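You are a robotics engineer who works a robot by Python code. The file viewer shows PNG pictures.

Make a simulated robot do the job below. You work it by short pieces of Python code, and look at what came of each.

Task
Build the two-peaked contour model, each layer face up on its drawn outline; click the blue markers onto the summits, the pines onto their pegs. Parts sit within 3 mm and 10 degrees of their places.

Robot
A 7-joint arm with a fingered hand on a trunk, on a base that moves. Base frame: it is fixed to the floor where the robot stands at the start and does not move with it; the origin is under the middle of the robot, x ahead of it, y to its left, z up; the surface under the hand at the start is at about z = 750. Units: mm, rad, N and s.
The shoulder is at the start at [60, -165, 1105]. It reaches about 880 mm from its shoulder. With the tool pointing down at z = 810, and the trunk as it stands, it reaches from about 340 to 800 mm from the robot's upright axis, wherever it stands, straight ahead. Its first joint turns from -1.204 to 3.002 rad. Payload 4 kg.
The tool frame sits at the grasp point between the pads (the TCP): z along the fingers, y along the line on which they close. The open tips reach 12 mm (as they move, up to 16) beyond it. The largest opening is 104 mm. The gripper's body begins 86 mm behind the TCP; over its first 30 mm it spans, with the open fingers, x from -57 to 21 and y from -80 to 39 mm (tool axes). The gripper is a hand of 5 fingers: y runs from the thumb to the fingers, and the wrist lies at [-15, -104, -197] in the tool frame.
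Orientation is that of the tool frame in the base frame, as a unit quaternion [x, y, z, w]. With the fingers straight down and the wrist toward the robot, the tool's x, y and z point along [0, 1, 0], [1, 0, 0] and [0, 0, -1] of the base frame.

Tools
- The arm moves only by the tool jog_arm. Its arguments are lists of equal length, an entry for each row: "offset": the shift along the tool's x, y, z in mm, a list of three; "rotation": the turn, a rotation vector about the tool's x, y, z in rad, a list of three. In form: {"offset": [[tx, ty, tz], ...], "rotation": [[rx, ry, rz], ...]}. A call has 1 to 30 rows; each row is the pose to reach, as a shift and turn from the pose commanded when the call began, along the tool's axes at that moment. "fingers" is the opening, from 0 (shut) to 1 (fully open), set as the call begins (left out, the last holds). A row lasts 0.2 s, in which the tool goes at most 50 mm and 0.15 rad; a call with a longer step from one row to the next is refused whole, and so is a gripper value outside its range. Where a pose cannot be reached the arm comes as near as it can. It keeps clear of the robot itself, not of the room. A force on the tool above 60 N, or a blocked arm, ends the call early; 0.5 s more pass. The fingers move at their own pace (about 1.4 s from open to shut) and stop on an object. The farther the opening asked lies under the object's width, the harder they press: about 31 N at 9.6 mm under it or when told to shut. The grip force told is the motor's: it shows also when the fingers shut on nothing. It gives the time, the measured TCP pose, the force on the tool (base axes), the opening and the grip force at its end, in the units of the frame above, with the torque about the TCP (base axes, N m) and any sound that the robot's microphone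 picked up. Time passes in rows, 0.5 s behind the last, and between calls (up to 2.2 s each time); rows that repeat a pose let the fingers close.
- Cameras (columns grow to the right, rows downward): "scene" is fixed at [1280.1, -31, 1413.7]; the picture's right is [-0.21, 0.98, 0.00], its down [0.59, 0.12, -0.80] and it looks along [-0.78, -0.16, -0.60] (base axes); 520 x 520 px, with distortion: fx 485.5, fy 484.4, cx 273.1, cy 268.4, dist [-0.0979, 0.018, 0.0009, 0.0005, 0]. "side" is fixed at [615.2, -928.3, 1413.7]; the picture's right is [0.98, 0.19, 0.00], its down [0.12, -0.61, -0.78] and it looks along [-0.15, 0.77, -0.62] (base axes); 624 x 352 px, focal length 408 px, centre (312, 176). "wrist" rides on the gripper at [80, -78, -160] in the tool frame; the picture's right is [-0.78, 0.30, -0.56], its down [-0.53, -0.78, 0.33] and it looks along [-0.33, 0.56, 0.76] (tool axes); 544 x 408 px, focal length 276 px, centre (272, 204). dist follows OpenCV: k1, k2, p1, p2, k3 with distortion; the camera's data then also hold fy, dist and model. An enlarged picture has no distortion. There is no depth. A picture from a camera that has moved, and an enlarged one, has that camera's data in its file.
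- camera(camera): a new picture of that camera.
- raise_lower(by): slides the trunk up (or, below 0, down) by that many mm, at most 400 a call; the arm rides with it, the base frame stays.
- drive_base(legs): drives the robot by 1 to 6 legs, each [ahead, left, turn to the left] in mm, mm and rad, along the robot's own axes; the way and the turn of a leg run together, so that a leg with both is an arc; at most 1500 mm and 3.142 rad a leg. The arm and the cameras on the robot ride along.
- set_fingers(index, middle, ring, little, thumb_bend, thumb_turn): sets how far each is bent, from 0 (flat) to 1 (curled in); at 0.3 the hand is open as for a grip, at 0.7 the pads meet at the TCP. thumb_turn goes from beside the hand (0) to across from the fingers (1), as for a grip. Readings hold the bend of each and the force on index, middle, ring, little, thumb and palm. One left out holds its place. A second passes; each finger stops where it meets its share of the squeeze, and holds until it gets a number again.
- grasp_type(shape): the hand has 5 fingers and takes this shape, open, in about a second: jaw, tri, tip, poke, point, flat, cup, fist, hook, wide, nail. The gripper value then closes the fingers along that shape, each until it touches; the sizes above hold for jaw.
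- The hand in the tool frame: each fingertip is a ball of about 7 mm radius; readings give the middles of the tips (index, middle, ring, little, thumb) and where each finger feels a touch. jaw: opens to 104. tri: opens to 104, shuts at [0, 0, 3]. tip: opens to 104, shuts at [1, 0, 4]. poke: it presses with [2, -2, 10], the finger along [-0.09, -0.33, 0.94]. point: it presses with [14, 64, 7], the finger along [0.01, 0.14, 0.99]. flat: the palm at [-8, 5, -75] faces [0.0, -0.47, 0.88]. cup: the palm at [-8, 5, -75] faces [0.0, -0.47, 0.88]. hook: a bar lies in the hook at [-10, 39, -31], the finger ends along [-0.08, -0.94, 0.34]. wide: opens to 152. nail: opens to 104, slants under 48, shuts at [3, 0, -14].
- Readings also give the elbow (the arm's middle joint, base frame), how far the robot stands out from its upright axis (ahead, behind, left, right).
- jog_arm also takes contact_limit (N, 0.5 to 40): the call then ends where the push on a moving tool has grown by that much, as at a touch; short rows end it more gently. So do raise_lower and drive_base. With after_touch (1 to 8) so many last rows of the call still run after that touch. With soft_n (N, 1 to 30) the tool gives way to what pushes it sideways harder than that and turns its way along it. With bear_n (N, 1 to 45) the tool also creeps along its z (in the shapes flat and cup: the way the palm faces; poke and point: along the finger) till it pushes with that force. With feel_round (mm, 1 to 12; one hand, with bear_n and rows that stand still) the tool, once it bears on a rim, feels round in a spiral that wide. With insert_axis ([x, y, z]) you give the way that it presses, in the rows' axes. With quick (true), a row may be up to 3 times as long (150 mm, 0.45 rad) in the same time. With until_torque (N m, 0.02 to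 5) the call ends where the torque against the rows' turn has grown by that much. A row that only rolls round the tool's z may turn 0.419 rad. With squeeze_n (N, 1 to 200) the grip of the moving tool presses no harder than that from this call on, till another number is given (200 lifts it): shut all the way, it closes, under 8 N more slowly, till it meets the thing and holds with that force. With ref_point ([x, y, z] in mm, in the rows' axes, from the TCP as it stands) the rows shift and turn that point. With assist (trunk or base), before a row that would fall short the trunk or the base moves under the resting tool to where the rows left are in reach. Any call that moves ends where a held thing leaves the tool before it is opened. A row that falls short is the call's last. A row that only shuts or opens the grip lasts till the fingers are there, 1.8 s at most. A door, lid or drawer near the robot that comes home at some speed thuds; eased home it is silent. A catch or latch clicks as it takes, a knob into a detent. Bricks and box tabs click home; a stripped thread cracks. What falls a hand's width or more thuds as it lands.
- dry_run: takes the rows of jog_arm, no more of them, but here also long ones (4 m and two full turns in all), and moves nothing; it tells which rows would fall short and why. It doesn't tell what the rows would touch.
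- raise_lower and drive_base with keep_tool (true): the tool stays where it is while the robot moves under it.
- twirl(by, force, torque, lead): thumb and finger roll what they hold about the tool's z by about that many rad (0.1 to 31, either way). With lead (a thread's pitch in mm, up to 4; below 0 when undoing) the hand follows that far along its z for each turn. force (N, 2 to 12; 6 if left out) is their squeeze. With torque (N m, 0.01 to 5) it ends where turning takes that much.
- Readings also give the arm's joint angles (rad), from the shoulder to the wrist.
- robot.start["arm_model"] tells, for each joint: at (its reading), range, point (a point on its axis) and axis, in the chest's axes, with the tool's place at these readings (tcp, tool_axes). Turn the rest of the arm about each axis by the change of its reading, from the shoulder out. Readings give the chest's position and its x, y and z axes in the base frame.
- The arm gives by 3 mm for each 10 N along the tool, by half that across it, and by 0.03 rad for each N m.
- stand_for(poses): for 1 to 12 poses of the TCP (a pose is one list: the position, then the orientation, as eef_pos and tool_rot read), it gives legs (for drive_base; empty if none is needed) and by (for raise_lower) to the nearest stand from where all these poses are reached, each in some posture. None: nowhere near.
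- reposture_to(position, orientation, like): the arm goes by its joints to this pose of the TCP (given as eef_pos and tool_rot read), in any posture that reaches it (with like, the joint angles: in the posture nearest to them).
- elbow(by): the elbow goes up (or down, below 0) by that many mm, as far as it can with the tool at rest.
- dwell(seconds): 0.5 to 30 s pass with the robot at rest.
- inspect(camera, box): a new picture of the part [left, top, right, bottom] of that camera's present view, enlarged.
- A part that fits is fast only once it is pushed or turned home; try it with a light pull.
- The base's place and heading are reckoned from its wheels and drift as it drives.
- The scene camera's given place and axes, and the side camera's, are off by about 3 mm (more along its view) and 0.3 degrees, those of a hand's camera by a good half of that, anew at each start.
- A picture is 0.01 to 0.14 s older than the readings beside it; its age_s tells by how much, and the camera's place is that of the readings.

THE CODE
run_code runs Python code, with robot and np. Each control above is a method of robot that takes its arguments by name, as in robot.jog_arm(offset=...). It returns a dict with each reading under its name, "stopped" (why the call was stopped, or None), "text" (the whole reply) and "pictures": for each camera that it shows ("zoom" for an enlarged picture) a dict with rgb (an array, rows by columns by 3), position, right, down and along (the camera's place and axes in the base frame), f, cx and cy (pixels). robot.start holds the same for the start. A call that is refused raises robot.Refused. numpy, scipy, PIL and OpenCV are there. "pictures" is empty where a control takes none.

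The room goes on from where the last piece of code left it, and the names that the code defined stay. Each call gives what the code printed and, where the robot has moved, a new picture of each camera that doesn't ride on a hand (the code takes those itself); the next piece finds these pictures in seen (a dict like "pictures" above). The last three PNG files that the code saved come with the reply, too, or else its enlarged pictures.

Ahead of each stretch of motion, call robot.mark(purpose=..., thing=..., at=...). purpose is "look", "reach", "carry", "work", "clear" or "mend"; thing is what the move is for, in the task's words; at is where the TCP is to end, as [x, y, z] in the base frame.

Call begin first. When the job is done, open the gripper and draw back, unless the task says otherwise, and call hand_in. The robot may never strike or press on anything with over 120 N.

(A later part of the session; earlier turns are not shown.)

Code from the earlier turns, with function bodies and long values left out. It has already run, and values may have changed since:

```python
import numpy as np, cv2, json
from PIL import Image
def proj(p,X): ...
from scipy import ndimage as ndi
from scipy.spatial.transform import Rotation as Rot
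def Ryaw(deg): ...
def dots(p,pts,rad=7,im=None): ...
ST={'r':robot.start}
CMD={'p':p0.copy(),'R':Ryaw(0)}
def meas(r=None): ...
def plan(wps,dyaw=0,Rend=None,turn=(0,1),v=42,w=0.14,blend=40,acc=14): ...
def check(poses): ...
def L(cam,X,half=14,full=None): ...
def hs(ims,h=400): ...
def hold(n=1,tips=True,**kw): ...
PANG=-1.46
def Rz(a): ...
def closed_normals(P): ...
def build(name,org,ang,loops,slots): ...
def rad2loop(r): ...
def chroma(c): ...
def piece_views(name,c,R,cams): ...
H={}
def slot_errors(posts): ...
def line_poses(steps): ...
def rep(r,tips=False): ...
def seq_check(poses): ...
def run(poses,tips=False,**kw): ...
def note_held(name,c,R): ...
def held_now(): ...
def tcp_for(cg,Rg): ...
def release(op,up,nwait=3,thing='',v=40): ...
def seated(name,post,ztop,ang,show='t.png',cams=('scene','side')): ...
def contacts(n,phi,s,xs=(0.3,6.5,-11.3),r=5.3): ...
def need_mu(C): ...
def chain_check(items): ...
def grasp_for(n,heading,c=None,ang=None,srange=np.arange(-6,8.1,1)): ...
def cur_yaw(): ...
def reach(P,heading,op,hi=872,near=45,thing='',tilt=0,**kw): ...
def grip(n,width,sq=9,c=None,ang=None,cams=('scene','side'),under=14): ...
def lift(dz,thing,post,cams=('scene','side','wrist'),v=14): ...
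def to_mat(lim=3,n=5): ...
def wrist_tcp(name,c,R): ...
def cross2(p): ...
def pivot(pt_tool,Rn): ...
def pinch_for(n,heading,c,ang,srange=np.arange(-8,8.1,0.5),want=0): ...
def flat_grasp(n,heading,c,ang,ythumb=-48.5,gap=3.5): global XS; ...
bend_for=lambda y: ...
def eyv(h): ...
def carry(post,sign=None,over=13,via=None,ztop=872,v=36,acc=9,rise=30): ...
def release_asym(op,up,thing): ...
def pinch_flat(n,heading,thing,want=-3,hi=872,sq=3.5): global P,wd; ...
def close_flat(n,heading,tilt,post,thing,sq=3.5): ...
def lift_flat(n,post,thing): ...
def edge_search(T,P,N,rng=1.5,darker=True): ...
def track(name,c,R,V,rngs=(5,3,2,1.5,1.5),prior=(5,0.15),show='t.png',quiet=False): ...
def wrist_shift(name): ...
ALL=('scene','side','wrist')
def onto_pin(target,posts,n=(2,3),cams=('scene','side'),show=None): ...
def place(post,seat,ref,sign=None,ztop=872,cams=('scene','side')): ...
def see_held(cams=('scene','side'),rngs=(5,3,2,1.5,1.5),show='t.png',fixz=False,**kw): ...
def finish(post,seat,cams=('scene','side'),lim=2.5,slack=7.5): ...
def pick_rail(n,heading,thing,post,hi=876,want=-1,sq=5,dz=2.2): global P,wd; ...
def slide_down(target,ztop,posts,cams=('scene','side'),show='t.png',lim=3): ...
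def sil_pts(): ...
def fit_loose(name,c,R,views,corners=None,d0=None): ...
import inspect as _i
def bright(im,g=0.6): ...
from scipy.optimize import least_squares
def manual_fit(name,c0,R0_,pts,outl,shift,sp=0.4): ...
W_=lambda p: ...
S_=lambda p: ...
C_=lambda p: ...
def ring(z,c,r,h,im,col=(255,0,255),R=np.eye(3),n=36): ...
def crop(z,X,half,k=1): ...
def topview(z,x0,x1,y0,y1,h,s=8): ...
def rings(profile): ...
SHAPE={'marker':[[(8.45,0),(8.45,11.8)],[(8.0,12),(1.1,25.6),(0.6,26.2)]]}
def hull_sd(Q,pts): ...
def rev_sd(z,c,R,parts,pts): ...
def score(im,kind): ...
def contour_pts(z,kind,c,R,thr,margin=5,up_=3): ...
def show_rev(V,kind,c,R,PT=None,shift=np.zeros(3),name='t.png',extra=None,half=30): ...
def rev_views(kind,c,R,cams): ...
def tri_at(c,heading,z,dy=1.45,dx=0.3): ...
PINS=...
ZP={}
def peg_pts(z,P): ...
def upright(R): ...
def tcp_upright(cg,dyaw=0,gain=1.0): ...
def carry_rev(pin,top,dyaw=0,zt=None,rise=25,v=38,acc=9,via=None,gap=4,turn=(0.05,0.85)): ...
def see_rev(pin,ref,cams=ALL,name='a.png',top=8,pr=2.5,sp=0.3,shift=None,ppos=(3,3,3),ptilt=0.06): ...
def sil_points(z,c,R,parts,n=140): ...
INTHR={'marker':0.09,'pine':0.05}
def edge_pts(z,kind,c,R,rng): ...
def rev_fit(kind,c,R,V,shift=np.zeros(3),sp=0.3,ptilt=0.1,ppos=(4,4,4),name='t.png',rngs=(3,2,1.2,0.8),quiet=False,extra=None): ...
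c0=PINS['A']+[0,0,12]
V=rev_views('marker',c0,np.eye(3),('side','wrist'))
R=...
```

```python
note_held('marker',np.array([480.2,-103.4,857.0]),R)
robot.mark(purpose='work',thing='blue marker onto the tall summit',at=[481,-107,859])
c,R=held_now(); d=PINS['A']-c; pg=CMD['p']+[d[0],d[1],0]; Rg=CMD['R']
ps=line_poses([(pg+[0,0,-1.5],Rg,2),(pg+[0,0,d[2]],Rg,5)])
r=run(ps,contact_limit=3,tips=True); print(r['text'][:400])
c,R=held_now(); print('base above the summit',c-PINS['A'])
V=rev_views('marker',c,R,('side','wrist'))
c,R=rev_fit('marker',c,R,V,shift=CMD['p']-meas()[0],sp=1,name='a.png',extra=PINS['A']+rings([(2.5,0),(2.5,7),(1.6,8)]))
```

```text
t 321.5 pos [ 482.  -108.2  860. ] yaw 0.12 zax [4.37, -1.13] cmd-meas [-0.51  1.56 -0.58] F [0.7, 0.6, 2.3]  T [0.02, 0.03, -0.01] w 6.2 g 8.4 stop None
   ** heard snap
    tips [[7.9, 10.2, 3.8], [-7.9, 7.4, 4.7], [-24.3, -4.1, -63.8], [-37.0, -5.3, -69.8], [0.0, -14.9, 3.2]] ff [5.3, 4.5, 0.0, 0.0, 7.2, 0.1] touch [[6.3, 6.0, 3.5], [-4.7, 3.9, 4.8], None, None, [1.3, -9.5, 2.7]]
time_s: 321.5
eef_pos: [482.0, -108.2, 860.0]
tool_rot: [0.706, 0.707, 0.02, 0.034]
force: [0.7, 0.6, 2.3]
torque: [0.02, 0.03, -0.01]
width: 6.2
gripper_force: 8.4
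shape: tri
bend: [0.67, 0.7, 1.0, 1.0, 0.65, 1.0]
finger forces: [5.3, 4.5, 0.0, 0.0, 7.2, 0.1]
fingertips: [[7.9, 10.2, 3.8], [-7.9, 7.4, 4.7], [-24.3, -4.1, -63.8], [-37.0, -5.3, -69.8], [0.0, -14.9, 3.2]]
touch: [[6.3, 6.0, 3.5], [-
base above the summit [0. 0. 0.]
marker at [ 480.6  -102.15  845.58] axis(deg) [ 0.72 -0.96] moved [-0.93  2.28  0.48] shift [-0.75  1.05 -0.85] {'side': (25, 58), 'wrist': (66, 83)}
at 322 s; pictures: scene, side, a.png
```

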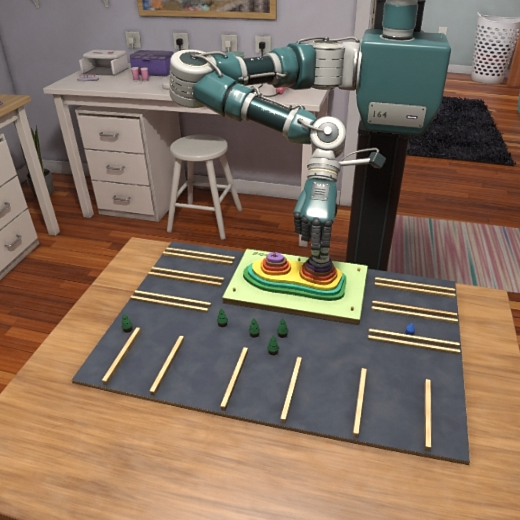

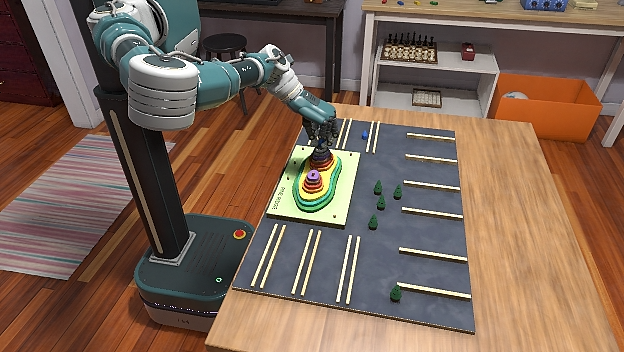

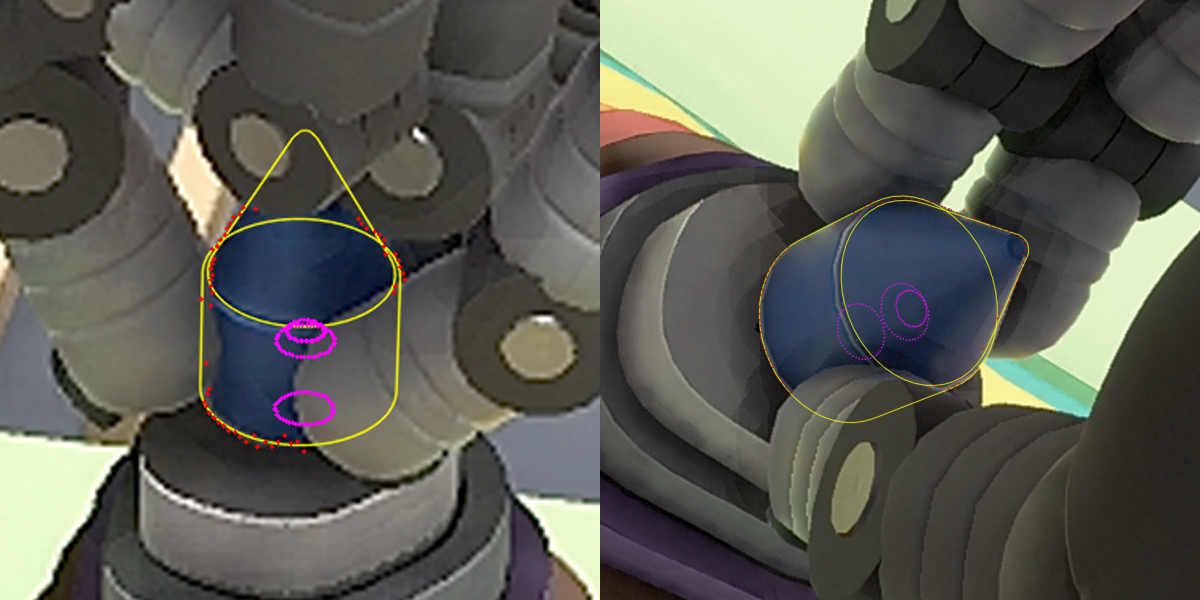

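```python
p0=CMD['p'].copy(); Rg=CMD['R']
r=run([(p0+[0,0,-1.0],Rg)]*2,tips=False)
r=run([(p0+[0,0,0.4],Rg)]+[(p0+[0,0,1.5],Rg)]*3,tips=True)
```

```text
t 322.1 pos [ 482.3 -106.9  858.9] yaw 0.12 zax [4.37, -1.13] cmd-meas [-0.81  0.26 -0.48] F [1.1, 1.4, 2.5]  T [-0.01, -0.02, -0.03] w 7.0 g 7.8 stop None
t 323.0 pos [ 481.8 -107.3  860. ] yaw 0.12 zax [4.21, -1.13] cmd-meas [-0.31  0.66  0.92] F [1.7, 0.9, -0.5] [1.12, 0.37, -0.59] T [-0.01, 0.0, -0.02] w 6.8 g 8.3 stop None
    tips [[7.9, 10.2, 3.8], [-8.6, 7.8, 4.4], [-24.3, -4.1, -63.8], [-37.0, -5.3, -69.8], [0.3, -14.1, 2.9]] ff [5.4, 3.5, 0.0, 0.1, 7.0, 0.0] touch [[7.3, 5.4, 3.7], [-6.0, 4.0, 3.7], None, None, [0.2, -8.3, 3.3]]
at 323 s; pictures: scene, side
```

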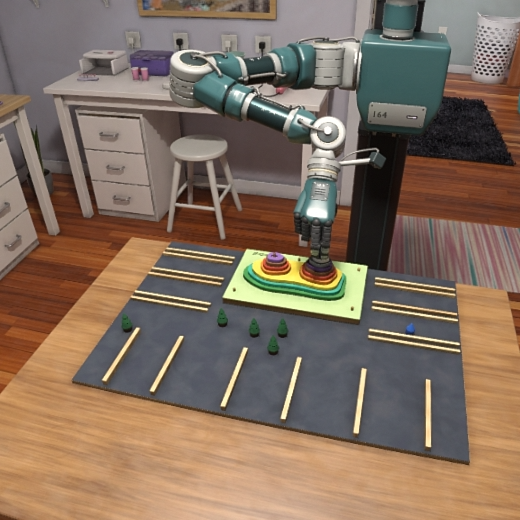

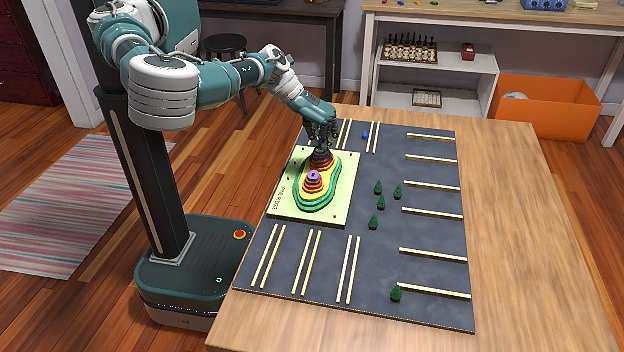

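```python
r=run([(p0+[0,0,2.7],Rg)]*4,tips=True)
c=PINS['A'].copy()
V=rev_views('marker',c,np.eye(3),('side','wrist'))
c,R=rev_fit('marker',c,np.eye(3),V,shift=np.zeros(3),sp=1.5,ppos=(0.3,0.3,3),name='a.png',extra=PINS['A']+rings([(2.5,0),(2.5,7),(1.6,8)]))
```

```text
t 323.9 pos [ 481.2 -106.7  861.4] yaw 0.12 zax [4.21, -1.13] cmd-meas [0.29 0.06 0.72] F [0.2, 1.1, -1.6] [1.11, 0.69, -2.27] T [-0.03, -0.01, -0.03] w 6.8 g 8.3 stop None
    tips [[7.9, 10.2, 3.8], [-8.6, 7.8, 4.4], [-24.3, -4.1, -63.8], [-37.0, -5.3, -69.8], [0.3, -14.1, 2.9]] ff [5.1, 3.3, 0.0, 0.0, 6.8, 0.0] touch [[6.6, 5.9, 4.2], [-4.5, 4.5, 3.9], None, None, [1.2, -8.9, 4.2]]
marker at [ 481.27 -104.44  846.83] axis(deg) [ 0.52 -1.  ] moved [-0.26 -0.01  1.73] shift [-0.68 -1.03 -0.33] {'side': (33, 54), 'wrist': (66, 90)}
at 324 s; pictures: scene, side, a.png
```

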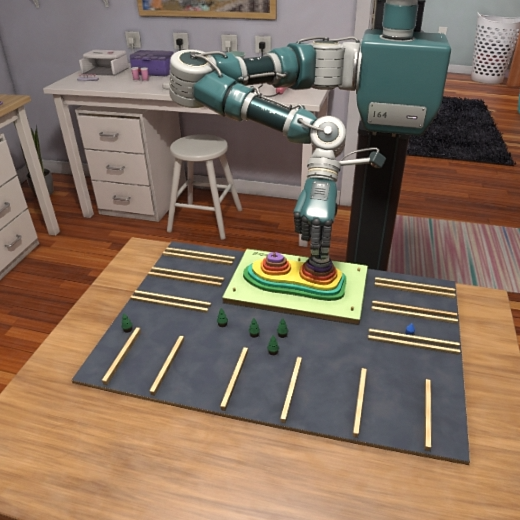

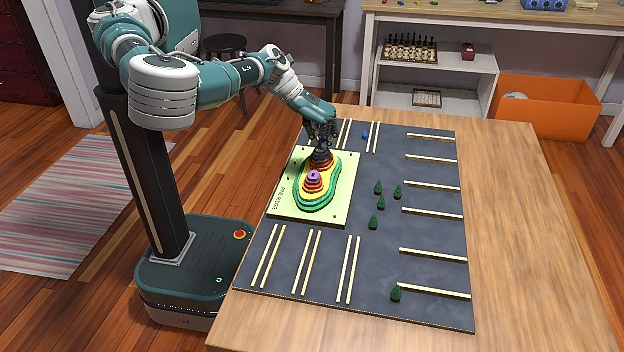

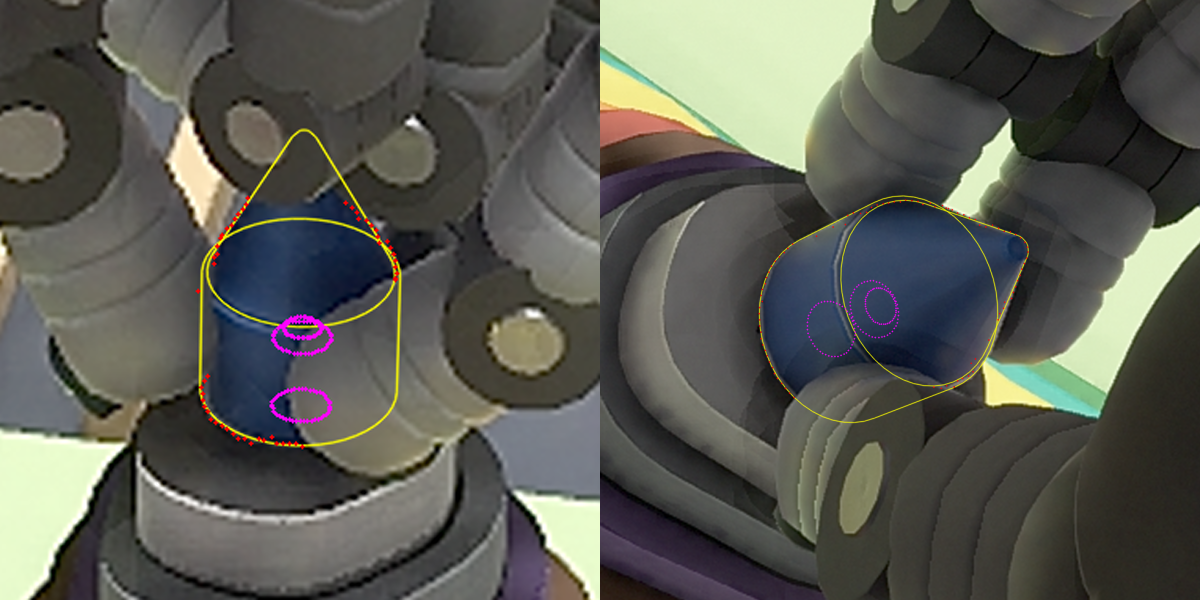

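```python
r=run([(p0+[0,0,-1],Rg),(p0+[0,0,-3],Rg)]+[(p0+[0,0,-4],Rg)]*3,tips=True)
c=PINS['A'].copy()
V=rev_views('marker',c,np.eye(3),('side','wrist'))
c,R=rev_fit('marker',c,np.eye(3),V,shift=np.zeros(3),sp=1.5,ppos=(0.3,0.3,3),name='a.png',extra=PINS['A']+rings([(2.5,0),(2.5,7),(1.6,8)]))
```

```text
t 325.0 pos [ 482.  -106.4  857.8] yaw 0.12 zax [4.53, -0.97] cmd-meas [-0.51 -0.24 -2.38] F [0.2, 0.0, 7.2] [-0.49, -0.17, 6.26] T [0.0, 0.02, -0.03] w 6.8 g 8.1 stop None
    tips [[7.9, 10.2, 3.8], [-8.9, 5.8, 4.0], [-24.3, -4.1, -63.8], [-37.0, -5.3, -69.8], [0.3, -14.1, 2.9]] ff [5.1, 3.8, 0.1, 0.0, 8.9, 0.0] touch [[6.4, 5.9, 3.6], [-5.0, 4.3, 3.7], None, None, [1.1, -10.1, 4.2]]
marker at [ 481.36 -104.44  846.51] axis(deg) [ 0.88 -1.25] moved [-0.17 -0.01  1.41] shift [ 0.04 -0.59 -0.42] {'side': (19, 51), 'wrist': (75, 89)}
at 325 s; pictures: scene, side, a.png
```

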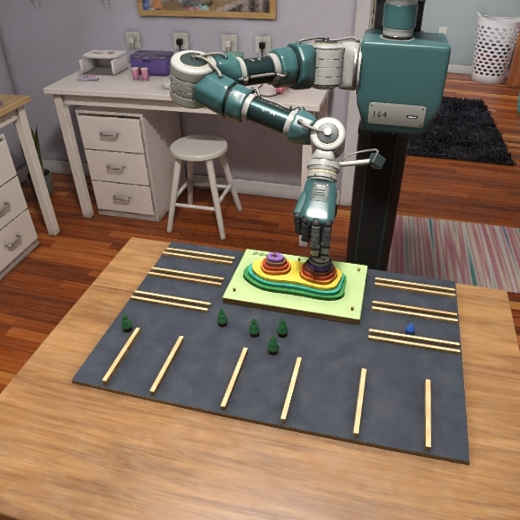

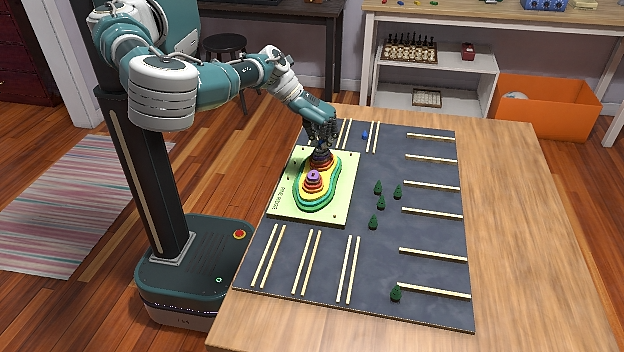

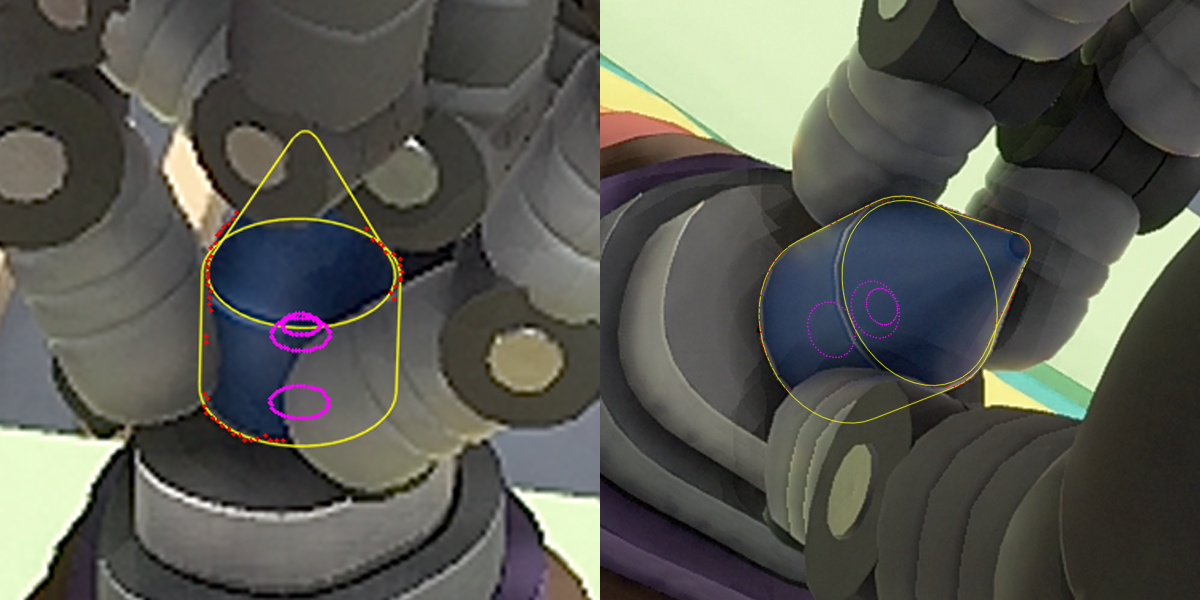

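```python
def let_go(op,p_rest,up,thing,nwait=2):
    robot.mark(purpose='clear',thing=thing,at=(p_rest+[0,0,up]).round().tolist())
    keep=CMD['p'].copy(); CMD['p']=np.array(p_rest); ps=plan([p_rest+[0,0,up]],v=40,acc=10); CMD['p']=keep
    return run([(np.array(p_rest),CMD['R'])]*nwait+ps,fingers=op)
r=let_go(33/104,p0+[0,0,0.5],32,'blue marker',nwait=3)
c=PINS['A']+[0,0,1]
V=rev_views('marker',c,np.eye(3),ALL)
c,R=rev_fit('marker',c,np.eye(3),V,shift=np.zeros(3),sp=1.5,name='a.png')
```

```text
t 326.8 pos [ 481.9 -106.4  892. ] yaw 0.12 zax [4.21, -1.13] cmd-meas [-0.41 -0.24 -0.08] F [0.6, -1.4, -0.1]  T [0.04, -0.01, 0.04] w 33.7 g 0.0 stop None
marker at [ 481.29 -104.3   846.51] axis(deg) [ 0.45 -0.11] moved [-0.24  0.13  0.41] shift [-1.35 -1.14  0.54] {'scene': (62, 97), 'side': (99, 132), 'wrist': (82, 112)}
at 327 s; pictures: scene, side, a.png
```

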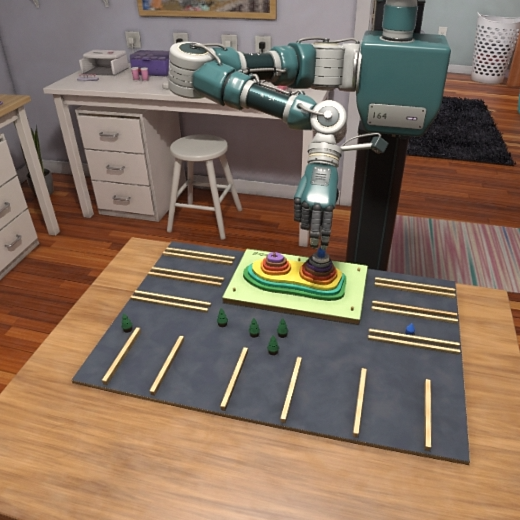

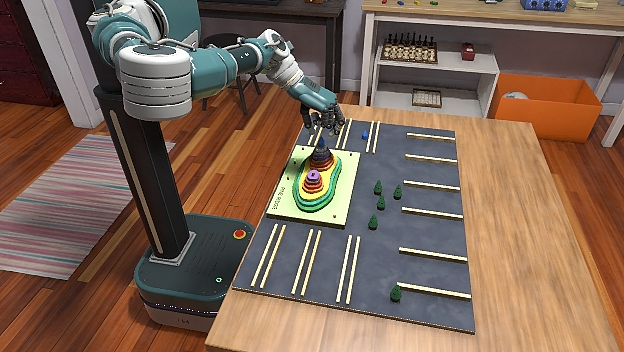

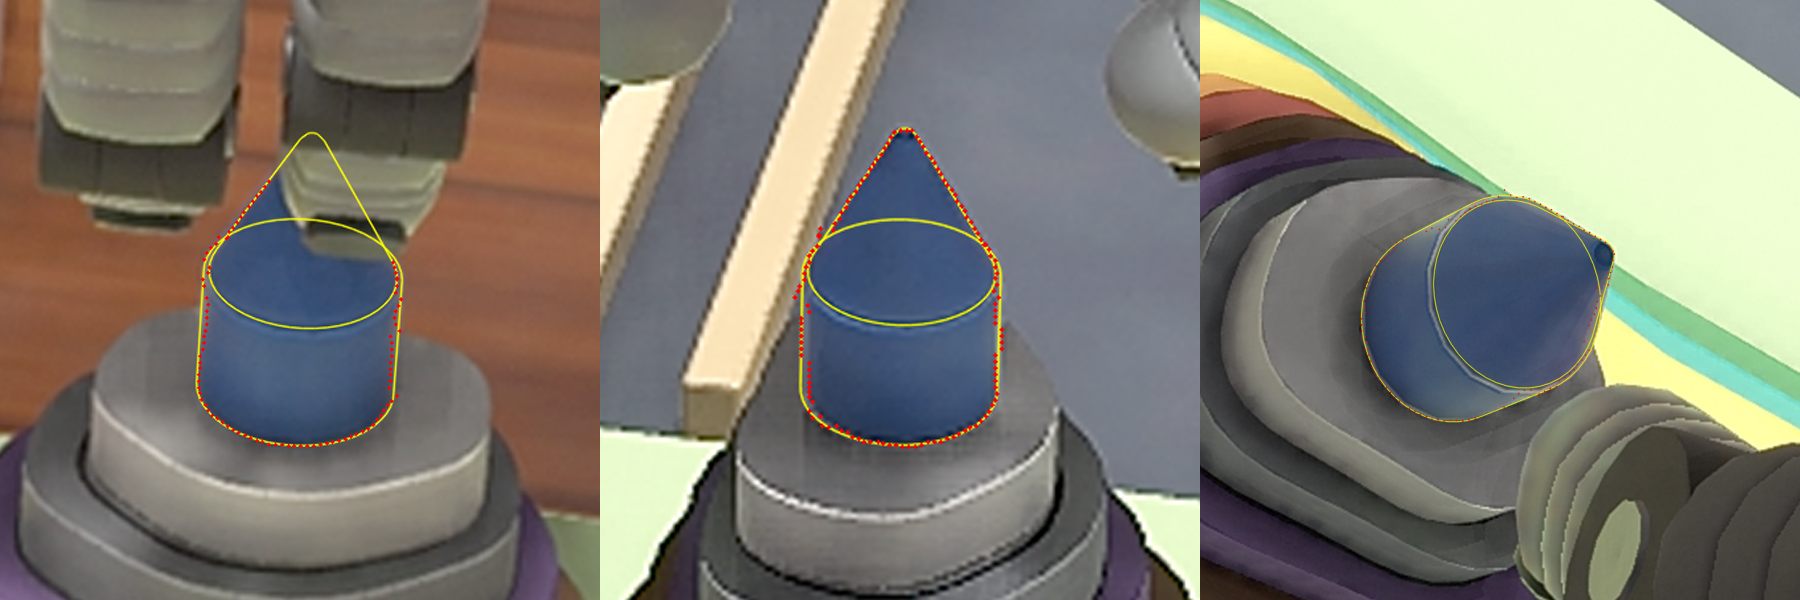

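```python
m2=np.array([577.45,86.4,757.1])
Pg=np.array([m2[0]-2,m2[1]+0.8,771.5])
r=reach(Pg+[0,0,12],105,29/104,hi=892,near=40,thing='second blue marker')
V=rev_views('marker',m2,np.eye(3),ALL)
c,R=rev_fit('marker',m2,np.eye(3),V,sp=2,ppos=(0.3,0.3,0.3),ptilt=0.005,name=None)
T3=np.array([r['fingertips'][i] for i in (0,1,4)])+[0,0,1.1]
tc=CMD['p']+T3@CMD['R'].T; print(tc-m2)
ims=[dots(L(cam,m2+[0,0,15],36),tc,7.3) for cam in('scene','side')]+[V['wrist']['rgb']]
Image.fromarray(hs([bright(i,0.7) for i in ims],600)).save('a.png')
```

```text
t 331.3 pos [575.6  85.5 781.2] yaw 104.95 zax [-0.23, -0.03] cmd-meas [-0.15  1.7   2.3 ] F [-0.5, -0.7, -0.2]  T [0.0, 0.0, -0.01] w 30.1 g 0.1 stop None
    tips [[8.8, 21.9, 4.6], [-8.9, 22.6, 3.7], [-25.4, -7.4, -55.5], [-35.6, -8.7, -62.8], [0.0, -22.9, 2.6]] ff [0.1, 0.0, 0.1, 0.0, 0.0, 0.1] touch None
marker at [577.19  86.48 757.05] axis(deg) [0.02 0.07] moved [-0.26  0.08 -0.05] shift [ 1.96  2.55 -1.35] {'scene': (71, 104), 'side': (40, 56), 'wrist': (106, 119)}
[[-16.17  19.68  20.7 ]
 [  0.75  24.93  21.6 ]
 [  3.93 -21.32  22.7 ]]
at 331 s; pictures: scene, side
```

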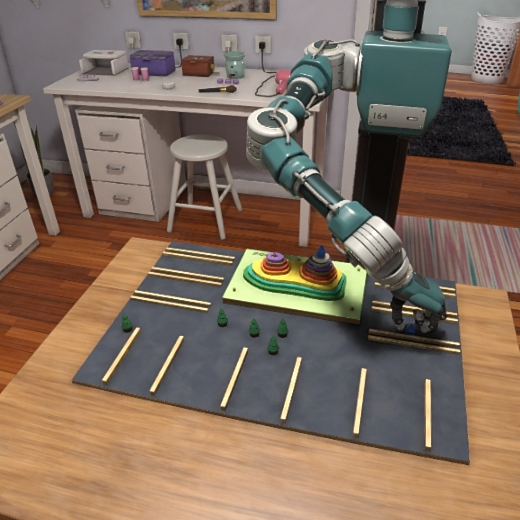

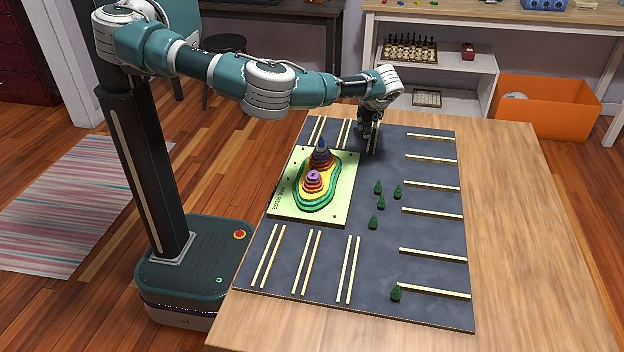

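View /workdir/runs/start0/a.png

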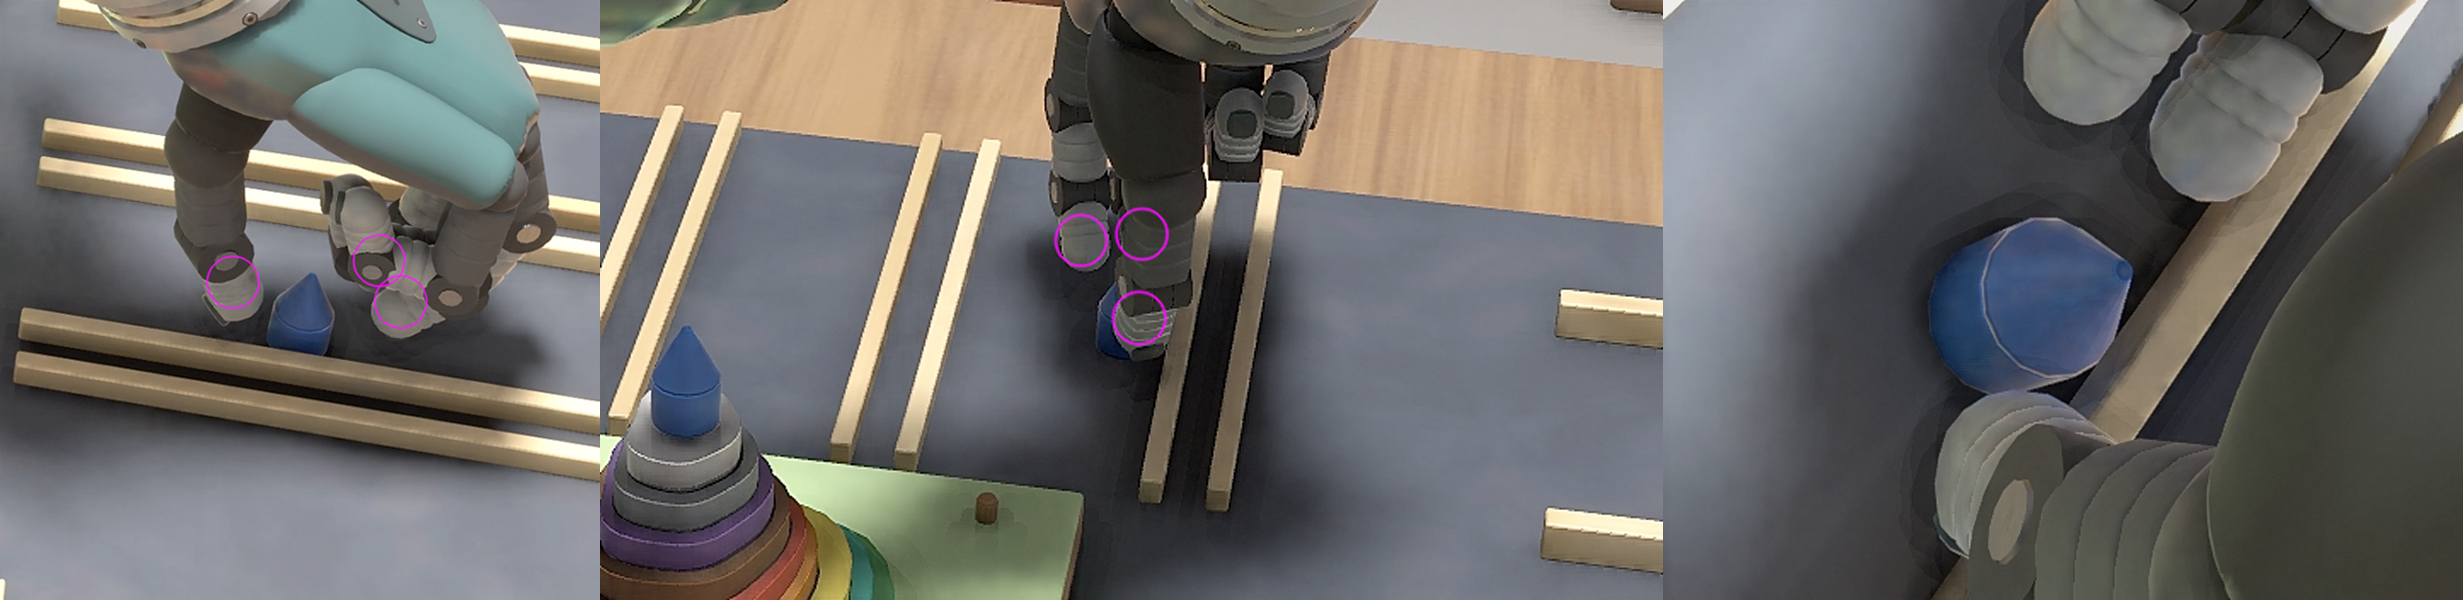

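```python
pg=CMD['p']+[-1.0,-0.3,-9.7]
r=run(line_poses([(pg,CMD['R'],3)]),contact_limit=2,tips=True)
assert not r['stopped']
r=hold(1,fingers=0.0,squeeze_n=8)
V=rev_views('marker',m2+[-2,0,0],np.eye(3),('scene','wrist'))
c,R=rev_fit('marker',m2+[-2,0,0],np.eye(3),V,shift=np.array([1.5,2,-1]),sp=1.5,ppos=(4,4,1),name='a.png',rngs=(4,3,2,1.2,0.8))
```

```text
t 332.3 pos [575.1  86.7 772.3] yaw 104.82 zax [-0.23, -0.03] cmd-meas [-0.65  0.2   1.5 ] F [-0.8, 0.8, -0.1]  T [0.0, -0.01, -0.01] w 30.2 g 0.1 stop None
    tips [[8.8, 21.9, 4.6], [-8.9, 22.6, 3.7], [-25.4, -7.4, -55.5], [-35.6, -8.7, -62.8], [0.0, -22.9, 2.6]] ff [0.1, 0.0, 0.1, 0.0, 0.1, 0.0] touch None
t 334.0 pos [575.3  86.7 772.6] yaw 104.82 zax [-0.23, -0.03] cmd-meas [-0.85  0.2   1.2 ] F [1.0, 0.5, -0.1] [-0.15, -0.16, 0.31] T [0.02, -0.01, 0.0] w 9.0 g 8.7 stop None
    tips [[8.9, 8.8, 3.3], [-8.1, 12.3, 3.7], [-25.0, -7.0, -59.5], [-36.5, -8.1, -65.7], [0.5, -12.6, 3.0]] ff [3.4, 4.5, 0.0, 0.0, 6.9, 0.0] touch [[4.5, 5.9, 2.2], [-4.6, 7.8, 4.9], None, None, [-0.8, -8.5, 1.8]]
marker at [576.76  88.65 757.08] axis(deg) [-0.69  2.7 ] moved [ 1.31  2.25 -0.02] shift [ 2.49  2.05 -2.11] {'scene': (26, 62), 'wrist': (61, 92)}
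at 334 s; pictures: scene, side, a.png
```

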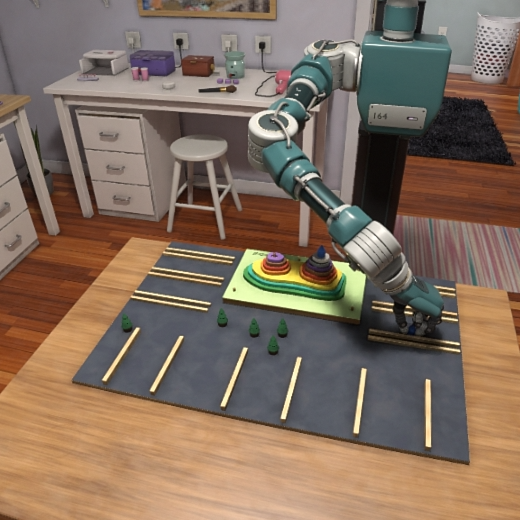

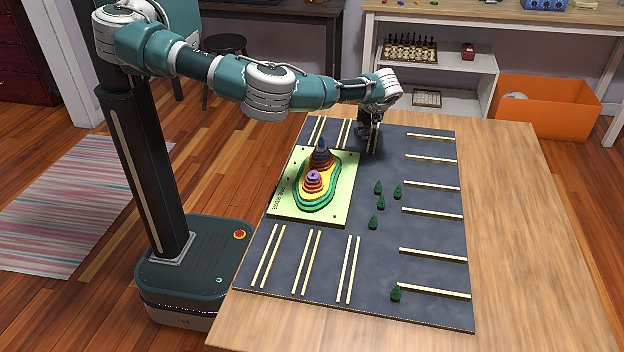

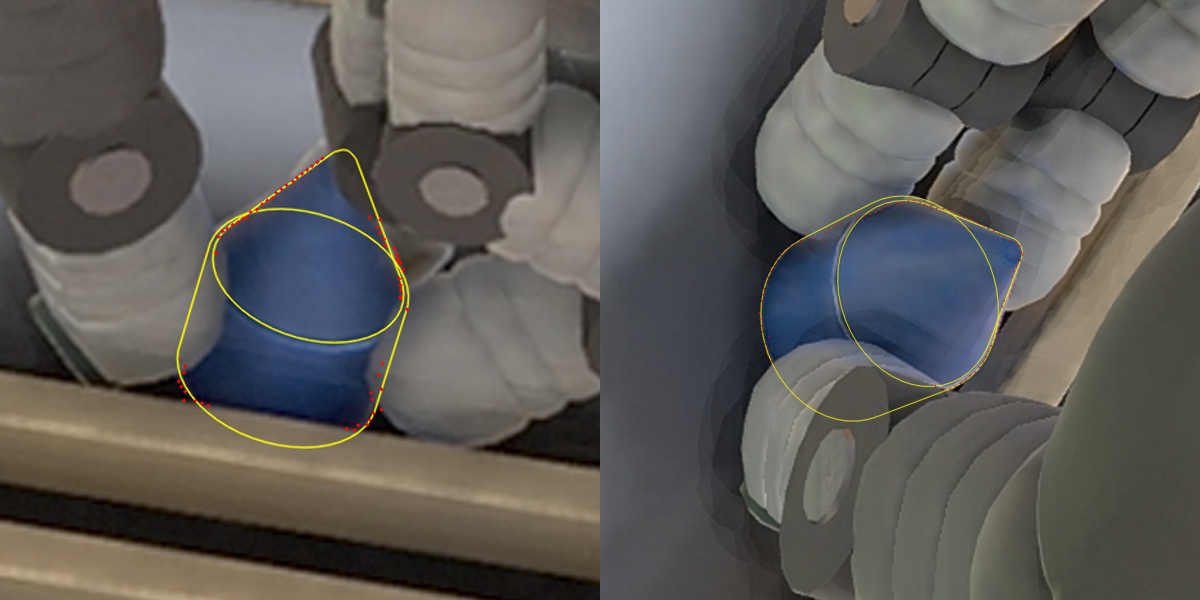

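```python
H.update(name='marker',c=np.array([-0.8,0.5,14.2]),R=CMD['R'].T@R)
robot.mark(purpose='carry',thing='second blue marker',at=[479,-202,856])
r=carry_rev(PINS['B'],8,dyaw=-15,zt=872,rise=30,via=[np.array([545,-115,882.])],gap=5,turn=(0.2,0.9))
for n in('pS','bS','rS'):
    try: print(wrist_shift(n))
    except Exception as e: print(n,'not seen')
c,R=held_now()
V=rev_views('marker',c,R,ALL)
c,R=rev_fit('marker',c,R,V,shift=CMD['p']-meas()[0],sp=1.2,name='a.png',rngs=(4,3,2,1.2,0.8),extra=PINS['B']+rings([(2.5,0),(2.5,7),(1.6,8)]))
print(c-PINS['B'])
```

```text
t 336.0 pos [560.1   9.6 876.1] yaw 101.71 zax [-0.27, 0.43] cmd-meas [ 0.9  1.3 -1. ] F [0.0, -0.1, 0.2]  T [-0.03, 0.0, 0.0] w 0.0 g 3.9 stop stopped in row 8: the held thing left the tool; the commanded pose is now the measured one
   ** heard thud
    tips [[8.4, 3.4, 3.6], [-8.8, 5.1, 4.0], [-24.6, -6.1, -55.8], [-36.4, -9.1, -61.7], [0.3, -8.2, 3.7]] ff [0.0, 0.0, 0.1, 0.1, 0.0, 0.0] touch None
pS not seen
bS not seen
rS not seen
Traceback (most recent call last):
  File "code124", line 10, in <module>
    c,R=rev_fit('marker',c,R,V,shift=CMD['p']-meas()[0],sp=1.2,name='a.png',rngs=(4,3,2,1.2,0.8),extra=PINS['B']+rings([(2.5,0),(2.5,7),(1.6,8)]))
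        ~~~~~~~^^^^^^^^^^^^^^^^^^^^^^^^^^^^^^^^^^^^^^^^^^^^^^^^^^^^^^^^^^^^^^^^^^^^^^^^^^^^^^^^^^^^^^^^^^^^^^^^^^^^^^^^^^^^^^^^^^^^^^^^^^^^^^^^^^^
  File "code116", line 28, in rev_fit
    tag=np.concatenate([[cam]*len(PT[cam]) for cam in V if len(PT[cam])])
ValueError: need at least one array to concatenate
at 337 s; pictures: scene, side, 872_zoom.png, 873_zoom.png, 874_zoom.png
```

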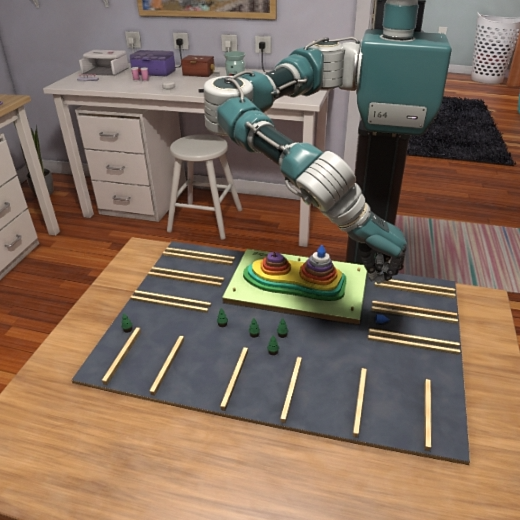

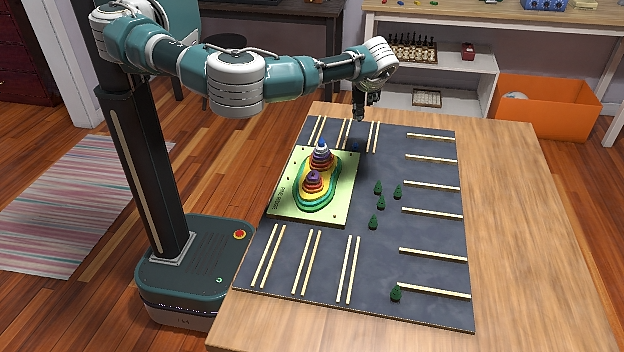

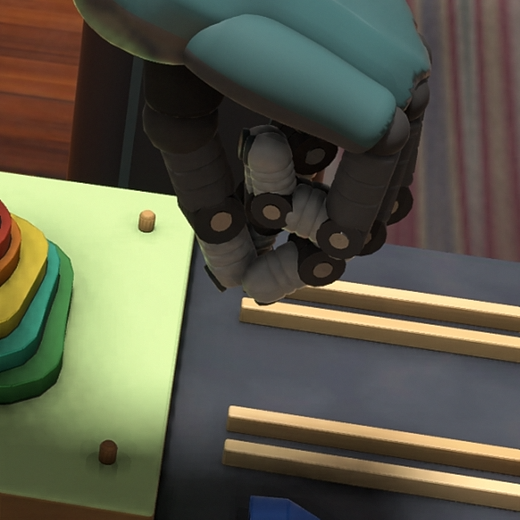

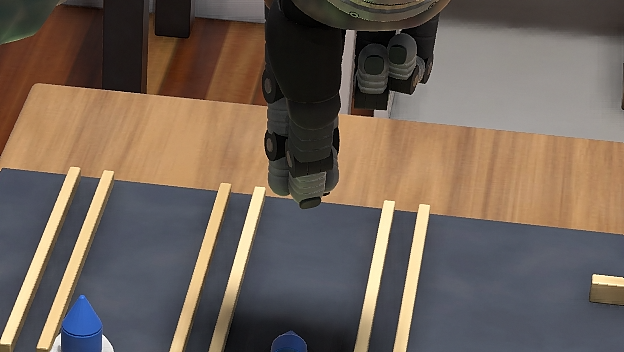

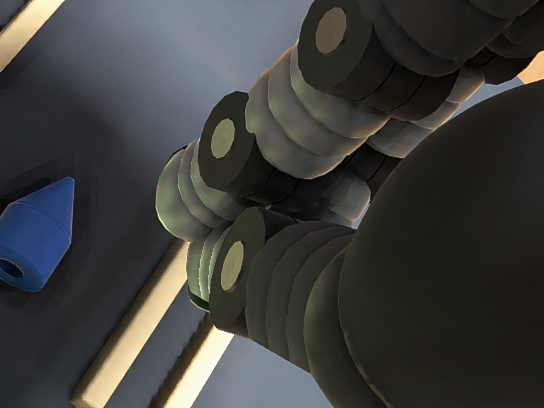

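```python
src=_i.getsource(rev_fit).replace("Rot.from_rotvec([x[3],x[4],0]).as_matrix()@R0_","R0_@Rot.from_rotvec([x[3],x[4],0]).as_matrix()")
exec(src)
X0=np.array([565,25,765.5])
zs_={k:L(k,X0,40) for k in ALL}
Image.fromarray(hs([bright(z['rgb'],0.7) for z in zs_.values()],560)).save('a.png')
Image.fromarray(np.hstack([topview(zs_[cam],520,610,-20,70,765.5) for cam in('scene','side')])).save('b.png')
print(ST['r']['text'])
```

```text
time_s: 336.0
eef_pos: [560.1, 9.6, 876.1]
tool_rot: [-0.102, 0.995, 0.004, -0.002]
force: [0.0, -0.1, 0.2]
torque: [-0.03, 0.0, 0.0]
width: 0.0
gripper_force: 3.9
shape: tri
bend: [0.69, 0.7, 0.95, 0.96, 0.7, 1.0]
finger forces: [0.0, 0.0, 0.1, 0.1, 0.0, 0.0]
fingertips: [[8.4, 3.4, 3.6], [-8.8, 5.1, 4.0], [-24.6, -6.1, -55.8], [-36.4, -9.1, -61.7], [0.3, -8.2, 3.7]]
joint angles: [1.534, 0.518, -1.644, 1.358, 2.133, -1.117, -1.094]
elbow: [365.9, -315.8, 1103.9]
joints allow a turn about the tool's z of: [3.84, -1.92]
trunk travel left (down, up): [-612.0, 298.0]
robot x, y, heading: [-1.4, -1.9, 0.002]
stands out: [652.0, 240.0, 240.0, 387.0]
chest position: [4.8, 1.4, 1118.5]
chest axes: [[1.0, 0.001, -0.0042], [-0.001, 1.0, -0.0003], [0.0042, 0.0003, 1.0]]
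heard: thud
stopped in row 8: the held thing left the tool; the commanded pose is now the measured one
at 337 s; pictures: b.png
```

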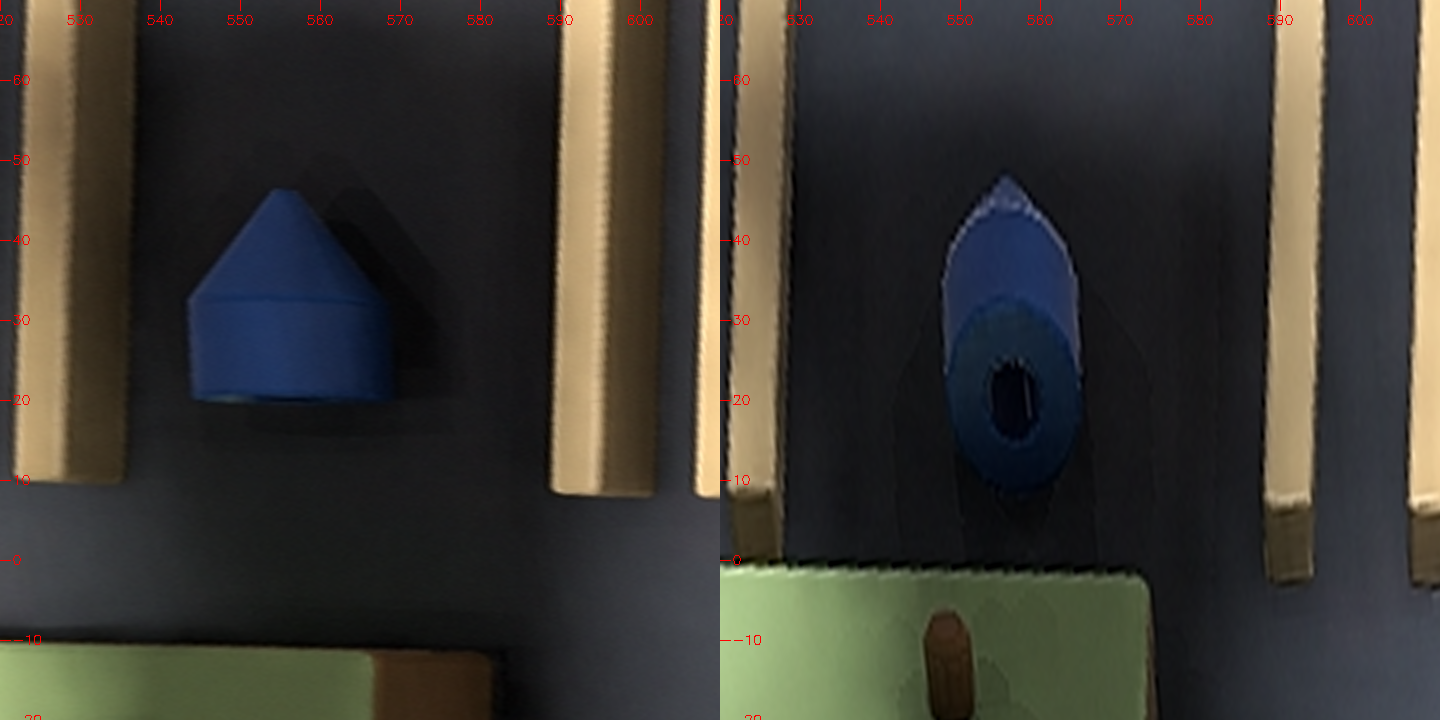

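```python
Rx=lambda a: Rot.from_euler('x',a,degrees=True).as_matrix()
RL=Rz(2)@Rx(-90); cL=np.array([556.7,20,765.55])
V=rev_views('marker',cL,RL,ALL)
cL,RL=rev_fit('marker',cL,RL,V,shift=np.zeros(3),sp=1.5,name='a.png'); print(RL[:,2])
yawL=np.degrees(np.arctan2(RL[1,2],RL[0,2]))-90; print(yawL)
for a in robot.start['arm_model']['joints'] if 'joints' in robot.start['arm_model'] else [robot.start['arm_model']]: print(a)
for al in(20,30,38,45):
    Rp=Rz(yawL)@Rx(-al)@Ryaw(0); Pp=cL+RL[:,2]*6-Rp[:,2]*4
    Re=Rx(90-al)@Ryaw(0); Pe=PINS['B']+[0,0,7]-Re[:,2]*4
    ps=line_poses([(Pp+[0,0,60],Rp,10),(Pp,Rp,3),(Pp+[0,0,110],Rp,3),(Pe+[0,0,30],Re,11),(Pe,Re,3)])
    print(al,seq_check(ps))
```

```text
marker at [556.68  20.52 765.55] axis(deg) [-1.96 57.26] moved [-0.02  0.52  0.  ] shift [ 3.22  2.47 -2.73] {'scene': (108, 140), 'side': (102, 117), 'wrist': (135, 135)}
[-0.03  1.    0.01]
1.9556049995446756
{'at': [1.52437, 0.56269, -0.91438, 1.94569, 1.08612, -1.96542, 1.08961], 'range': [[-1.15192, 2.96706], [-0.40143, 2.56563], [-2.56563, 2.56563], [0.03491, 2.51327], [-2.86234, 2.86234], [-2.00713, 2.00713], [-3.00197, 3.00197]], 'point': [[57.0, -92.7, 0.3], [57.0, -162.7, 0.4], [143.2, -217.1, -3.2], [353.3, -330.6, 0.1], [383.4, -251.7, 61.3], [406.9, -73.2, 183.5], [440.2, -73.4, 139.7]], 'axis': [[0.0, -1.0, 0.0021], [-0.0436, -0.0021, -0.999], [0.8451, -0.5335, -0.0357], [-0.2907, -0.5145, 0.8067], [0.1082, 0.82, 0.562], [0.7057, -0.4615, 0.5376], [0.6048, -0.0028, -0.7964]], 'slides': [False, False, False, False, False, False, False], 'tcp': [512.1, -58.9, -13.3], 'tool_axes': [[0.0005, 1.0, -0.0031], [1.0, -0.0005, 0.0038], [0.0038, -0.0031, -1.0]]}
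20 every row is in reach
30 every row is in reach
38 every row is in reach
45 every row is in reach
at 337 s; pictures: scene, side, a.png
```

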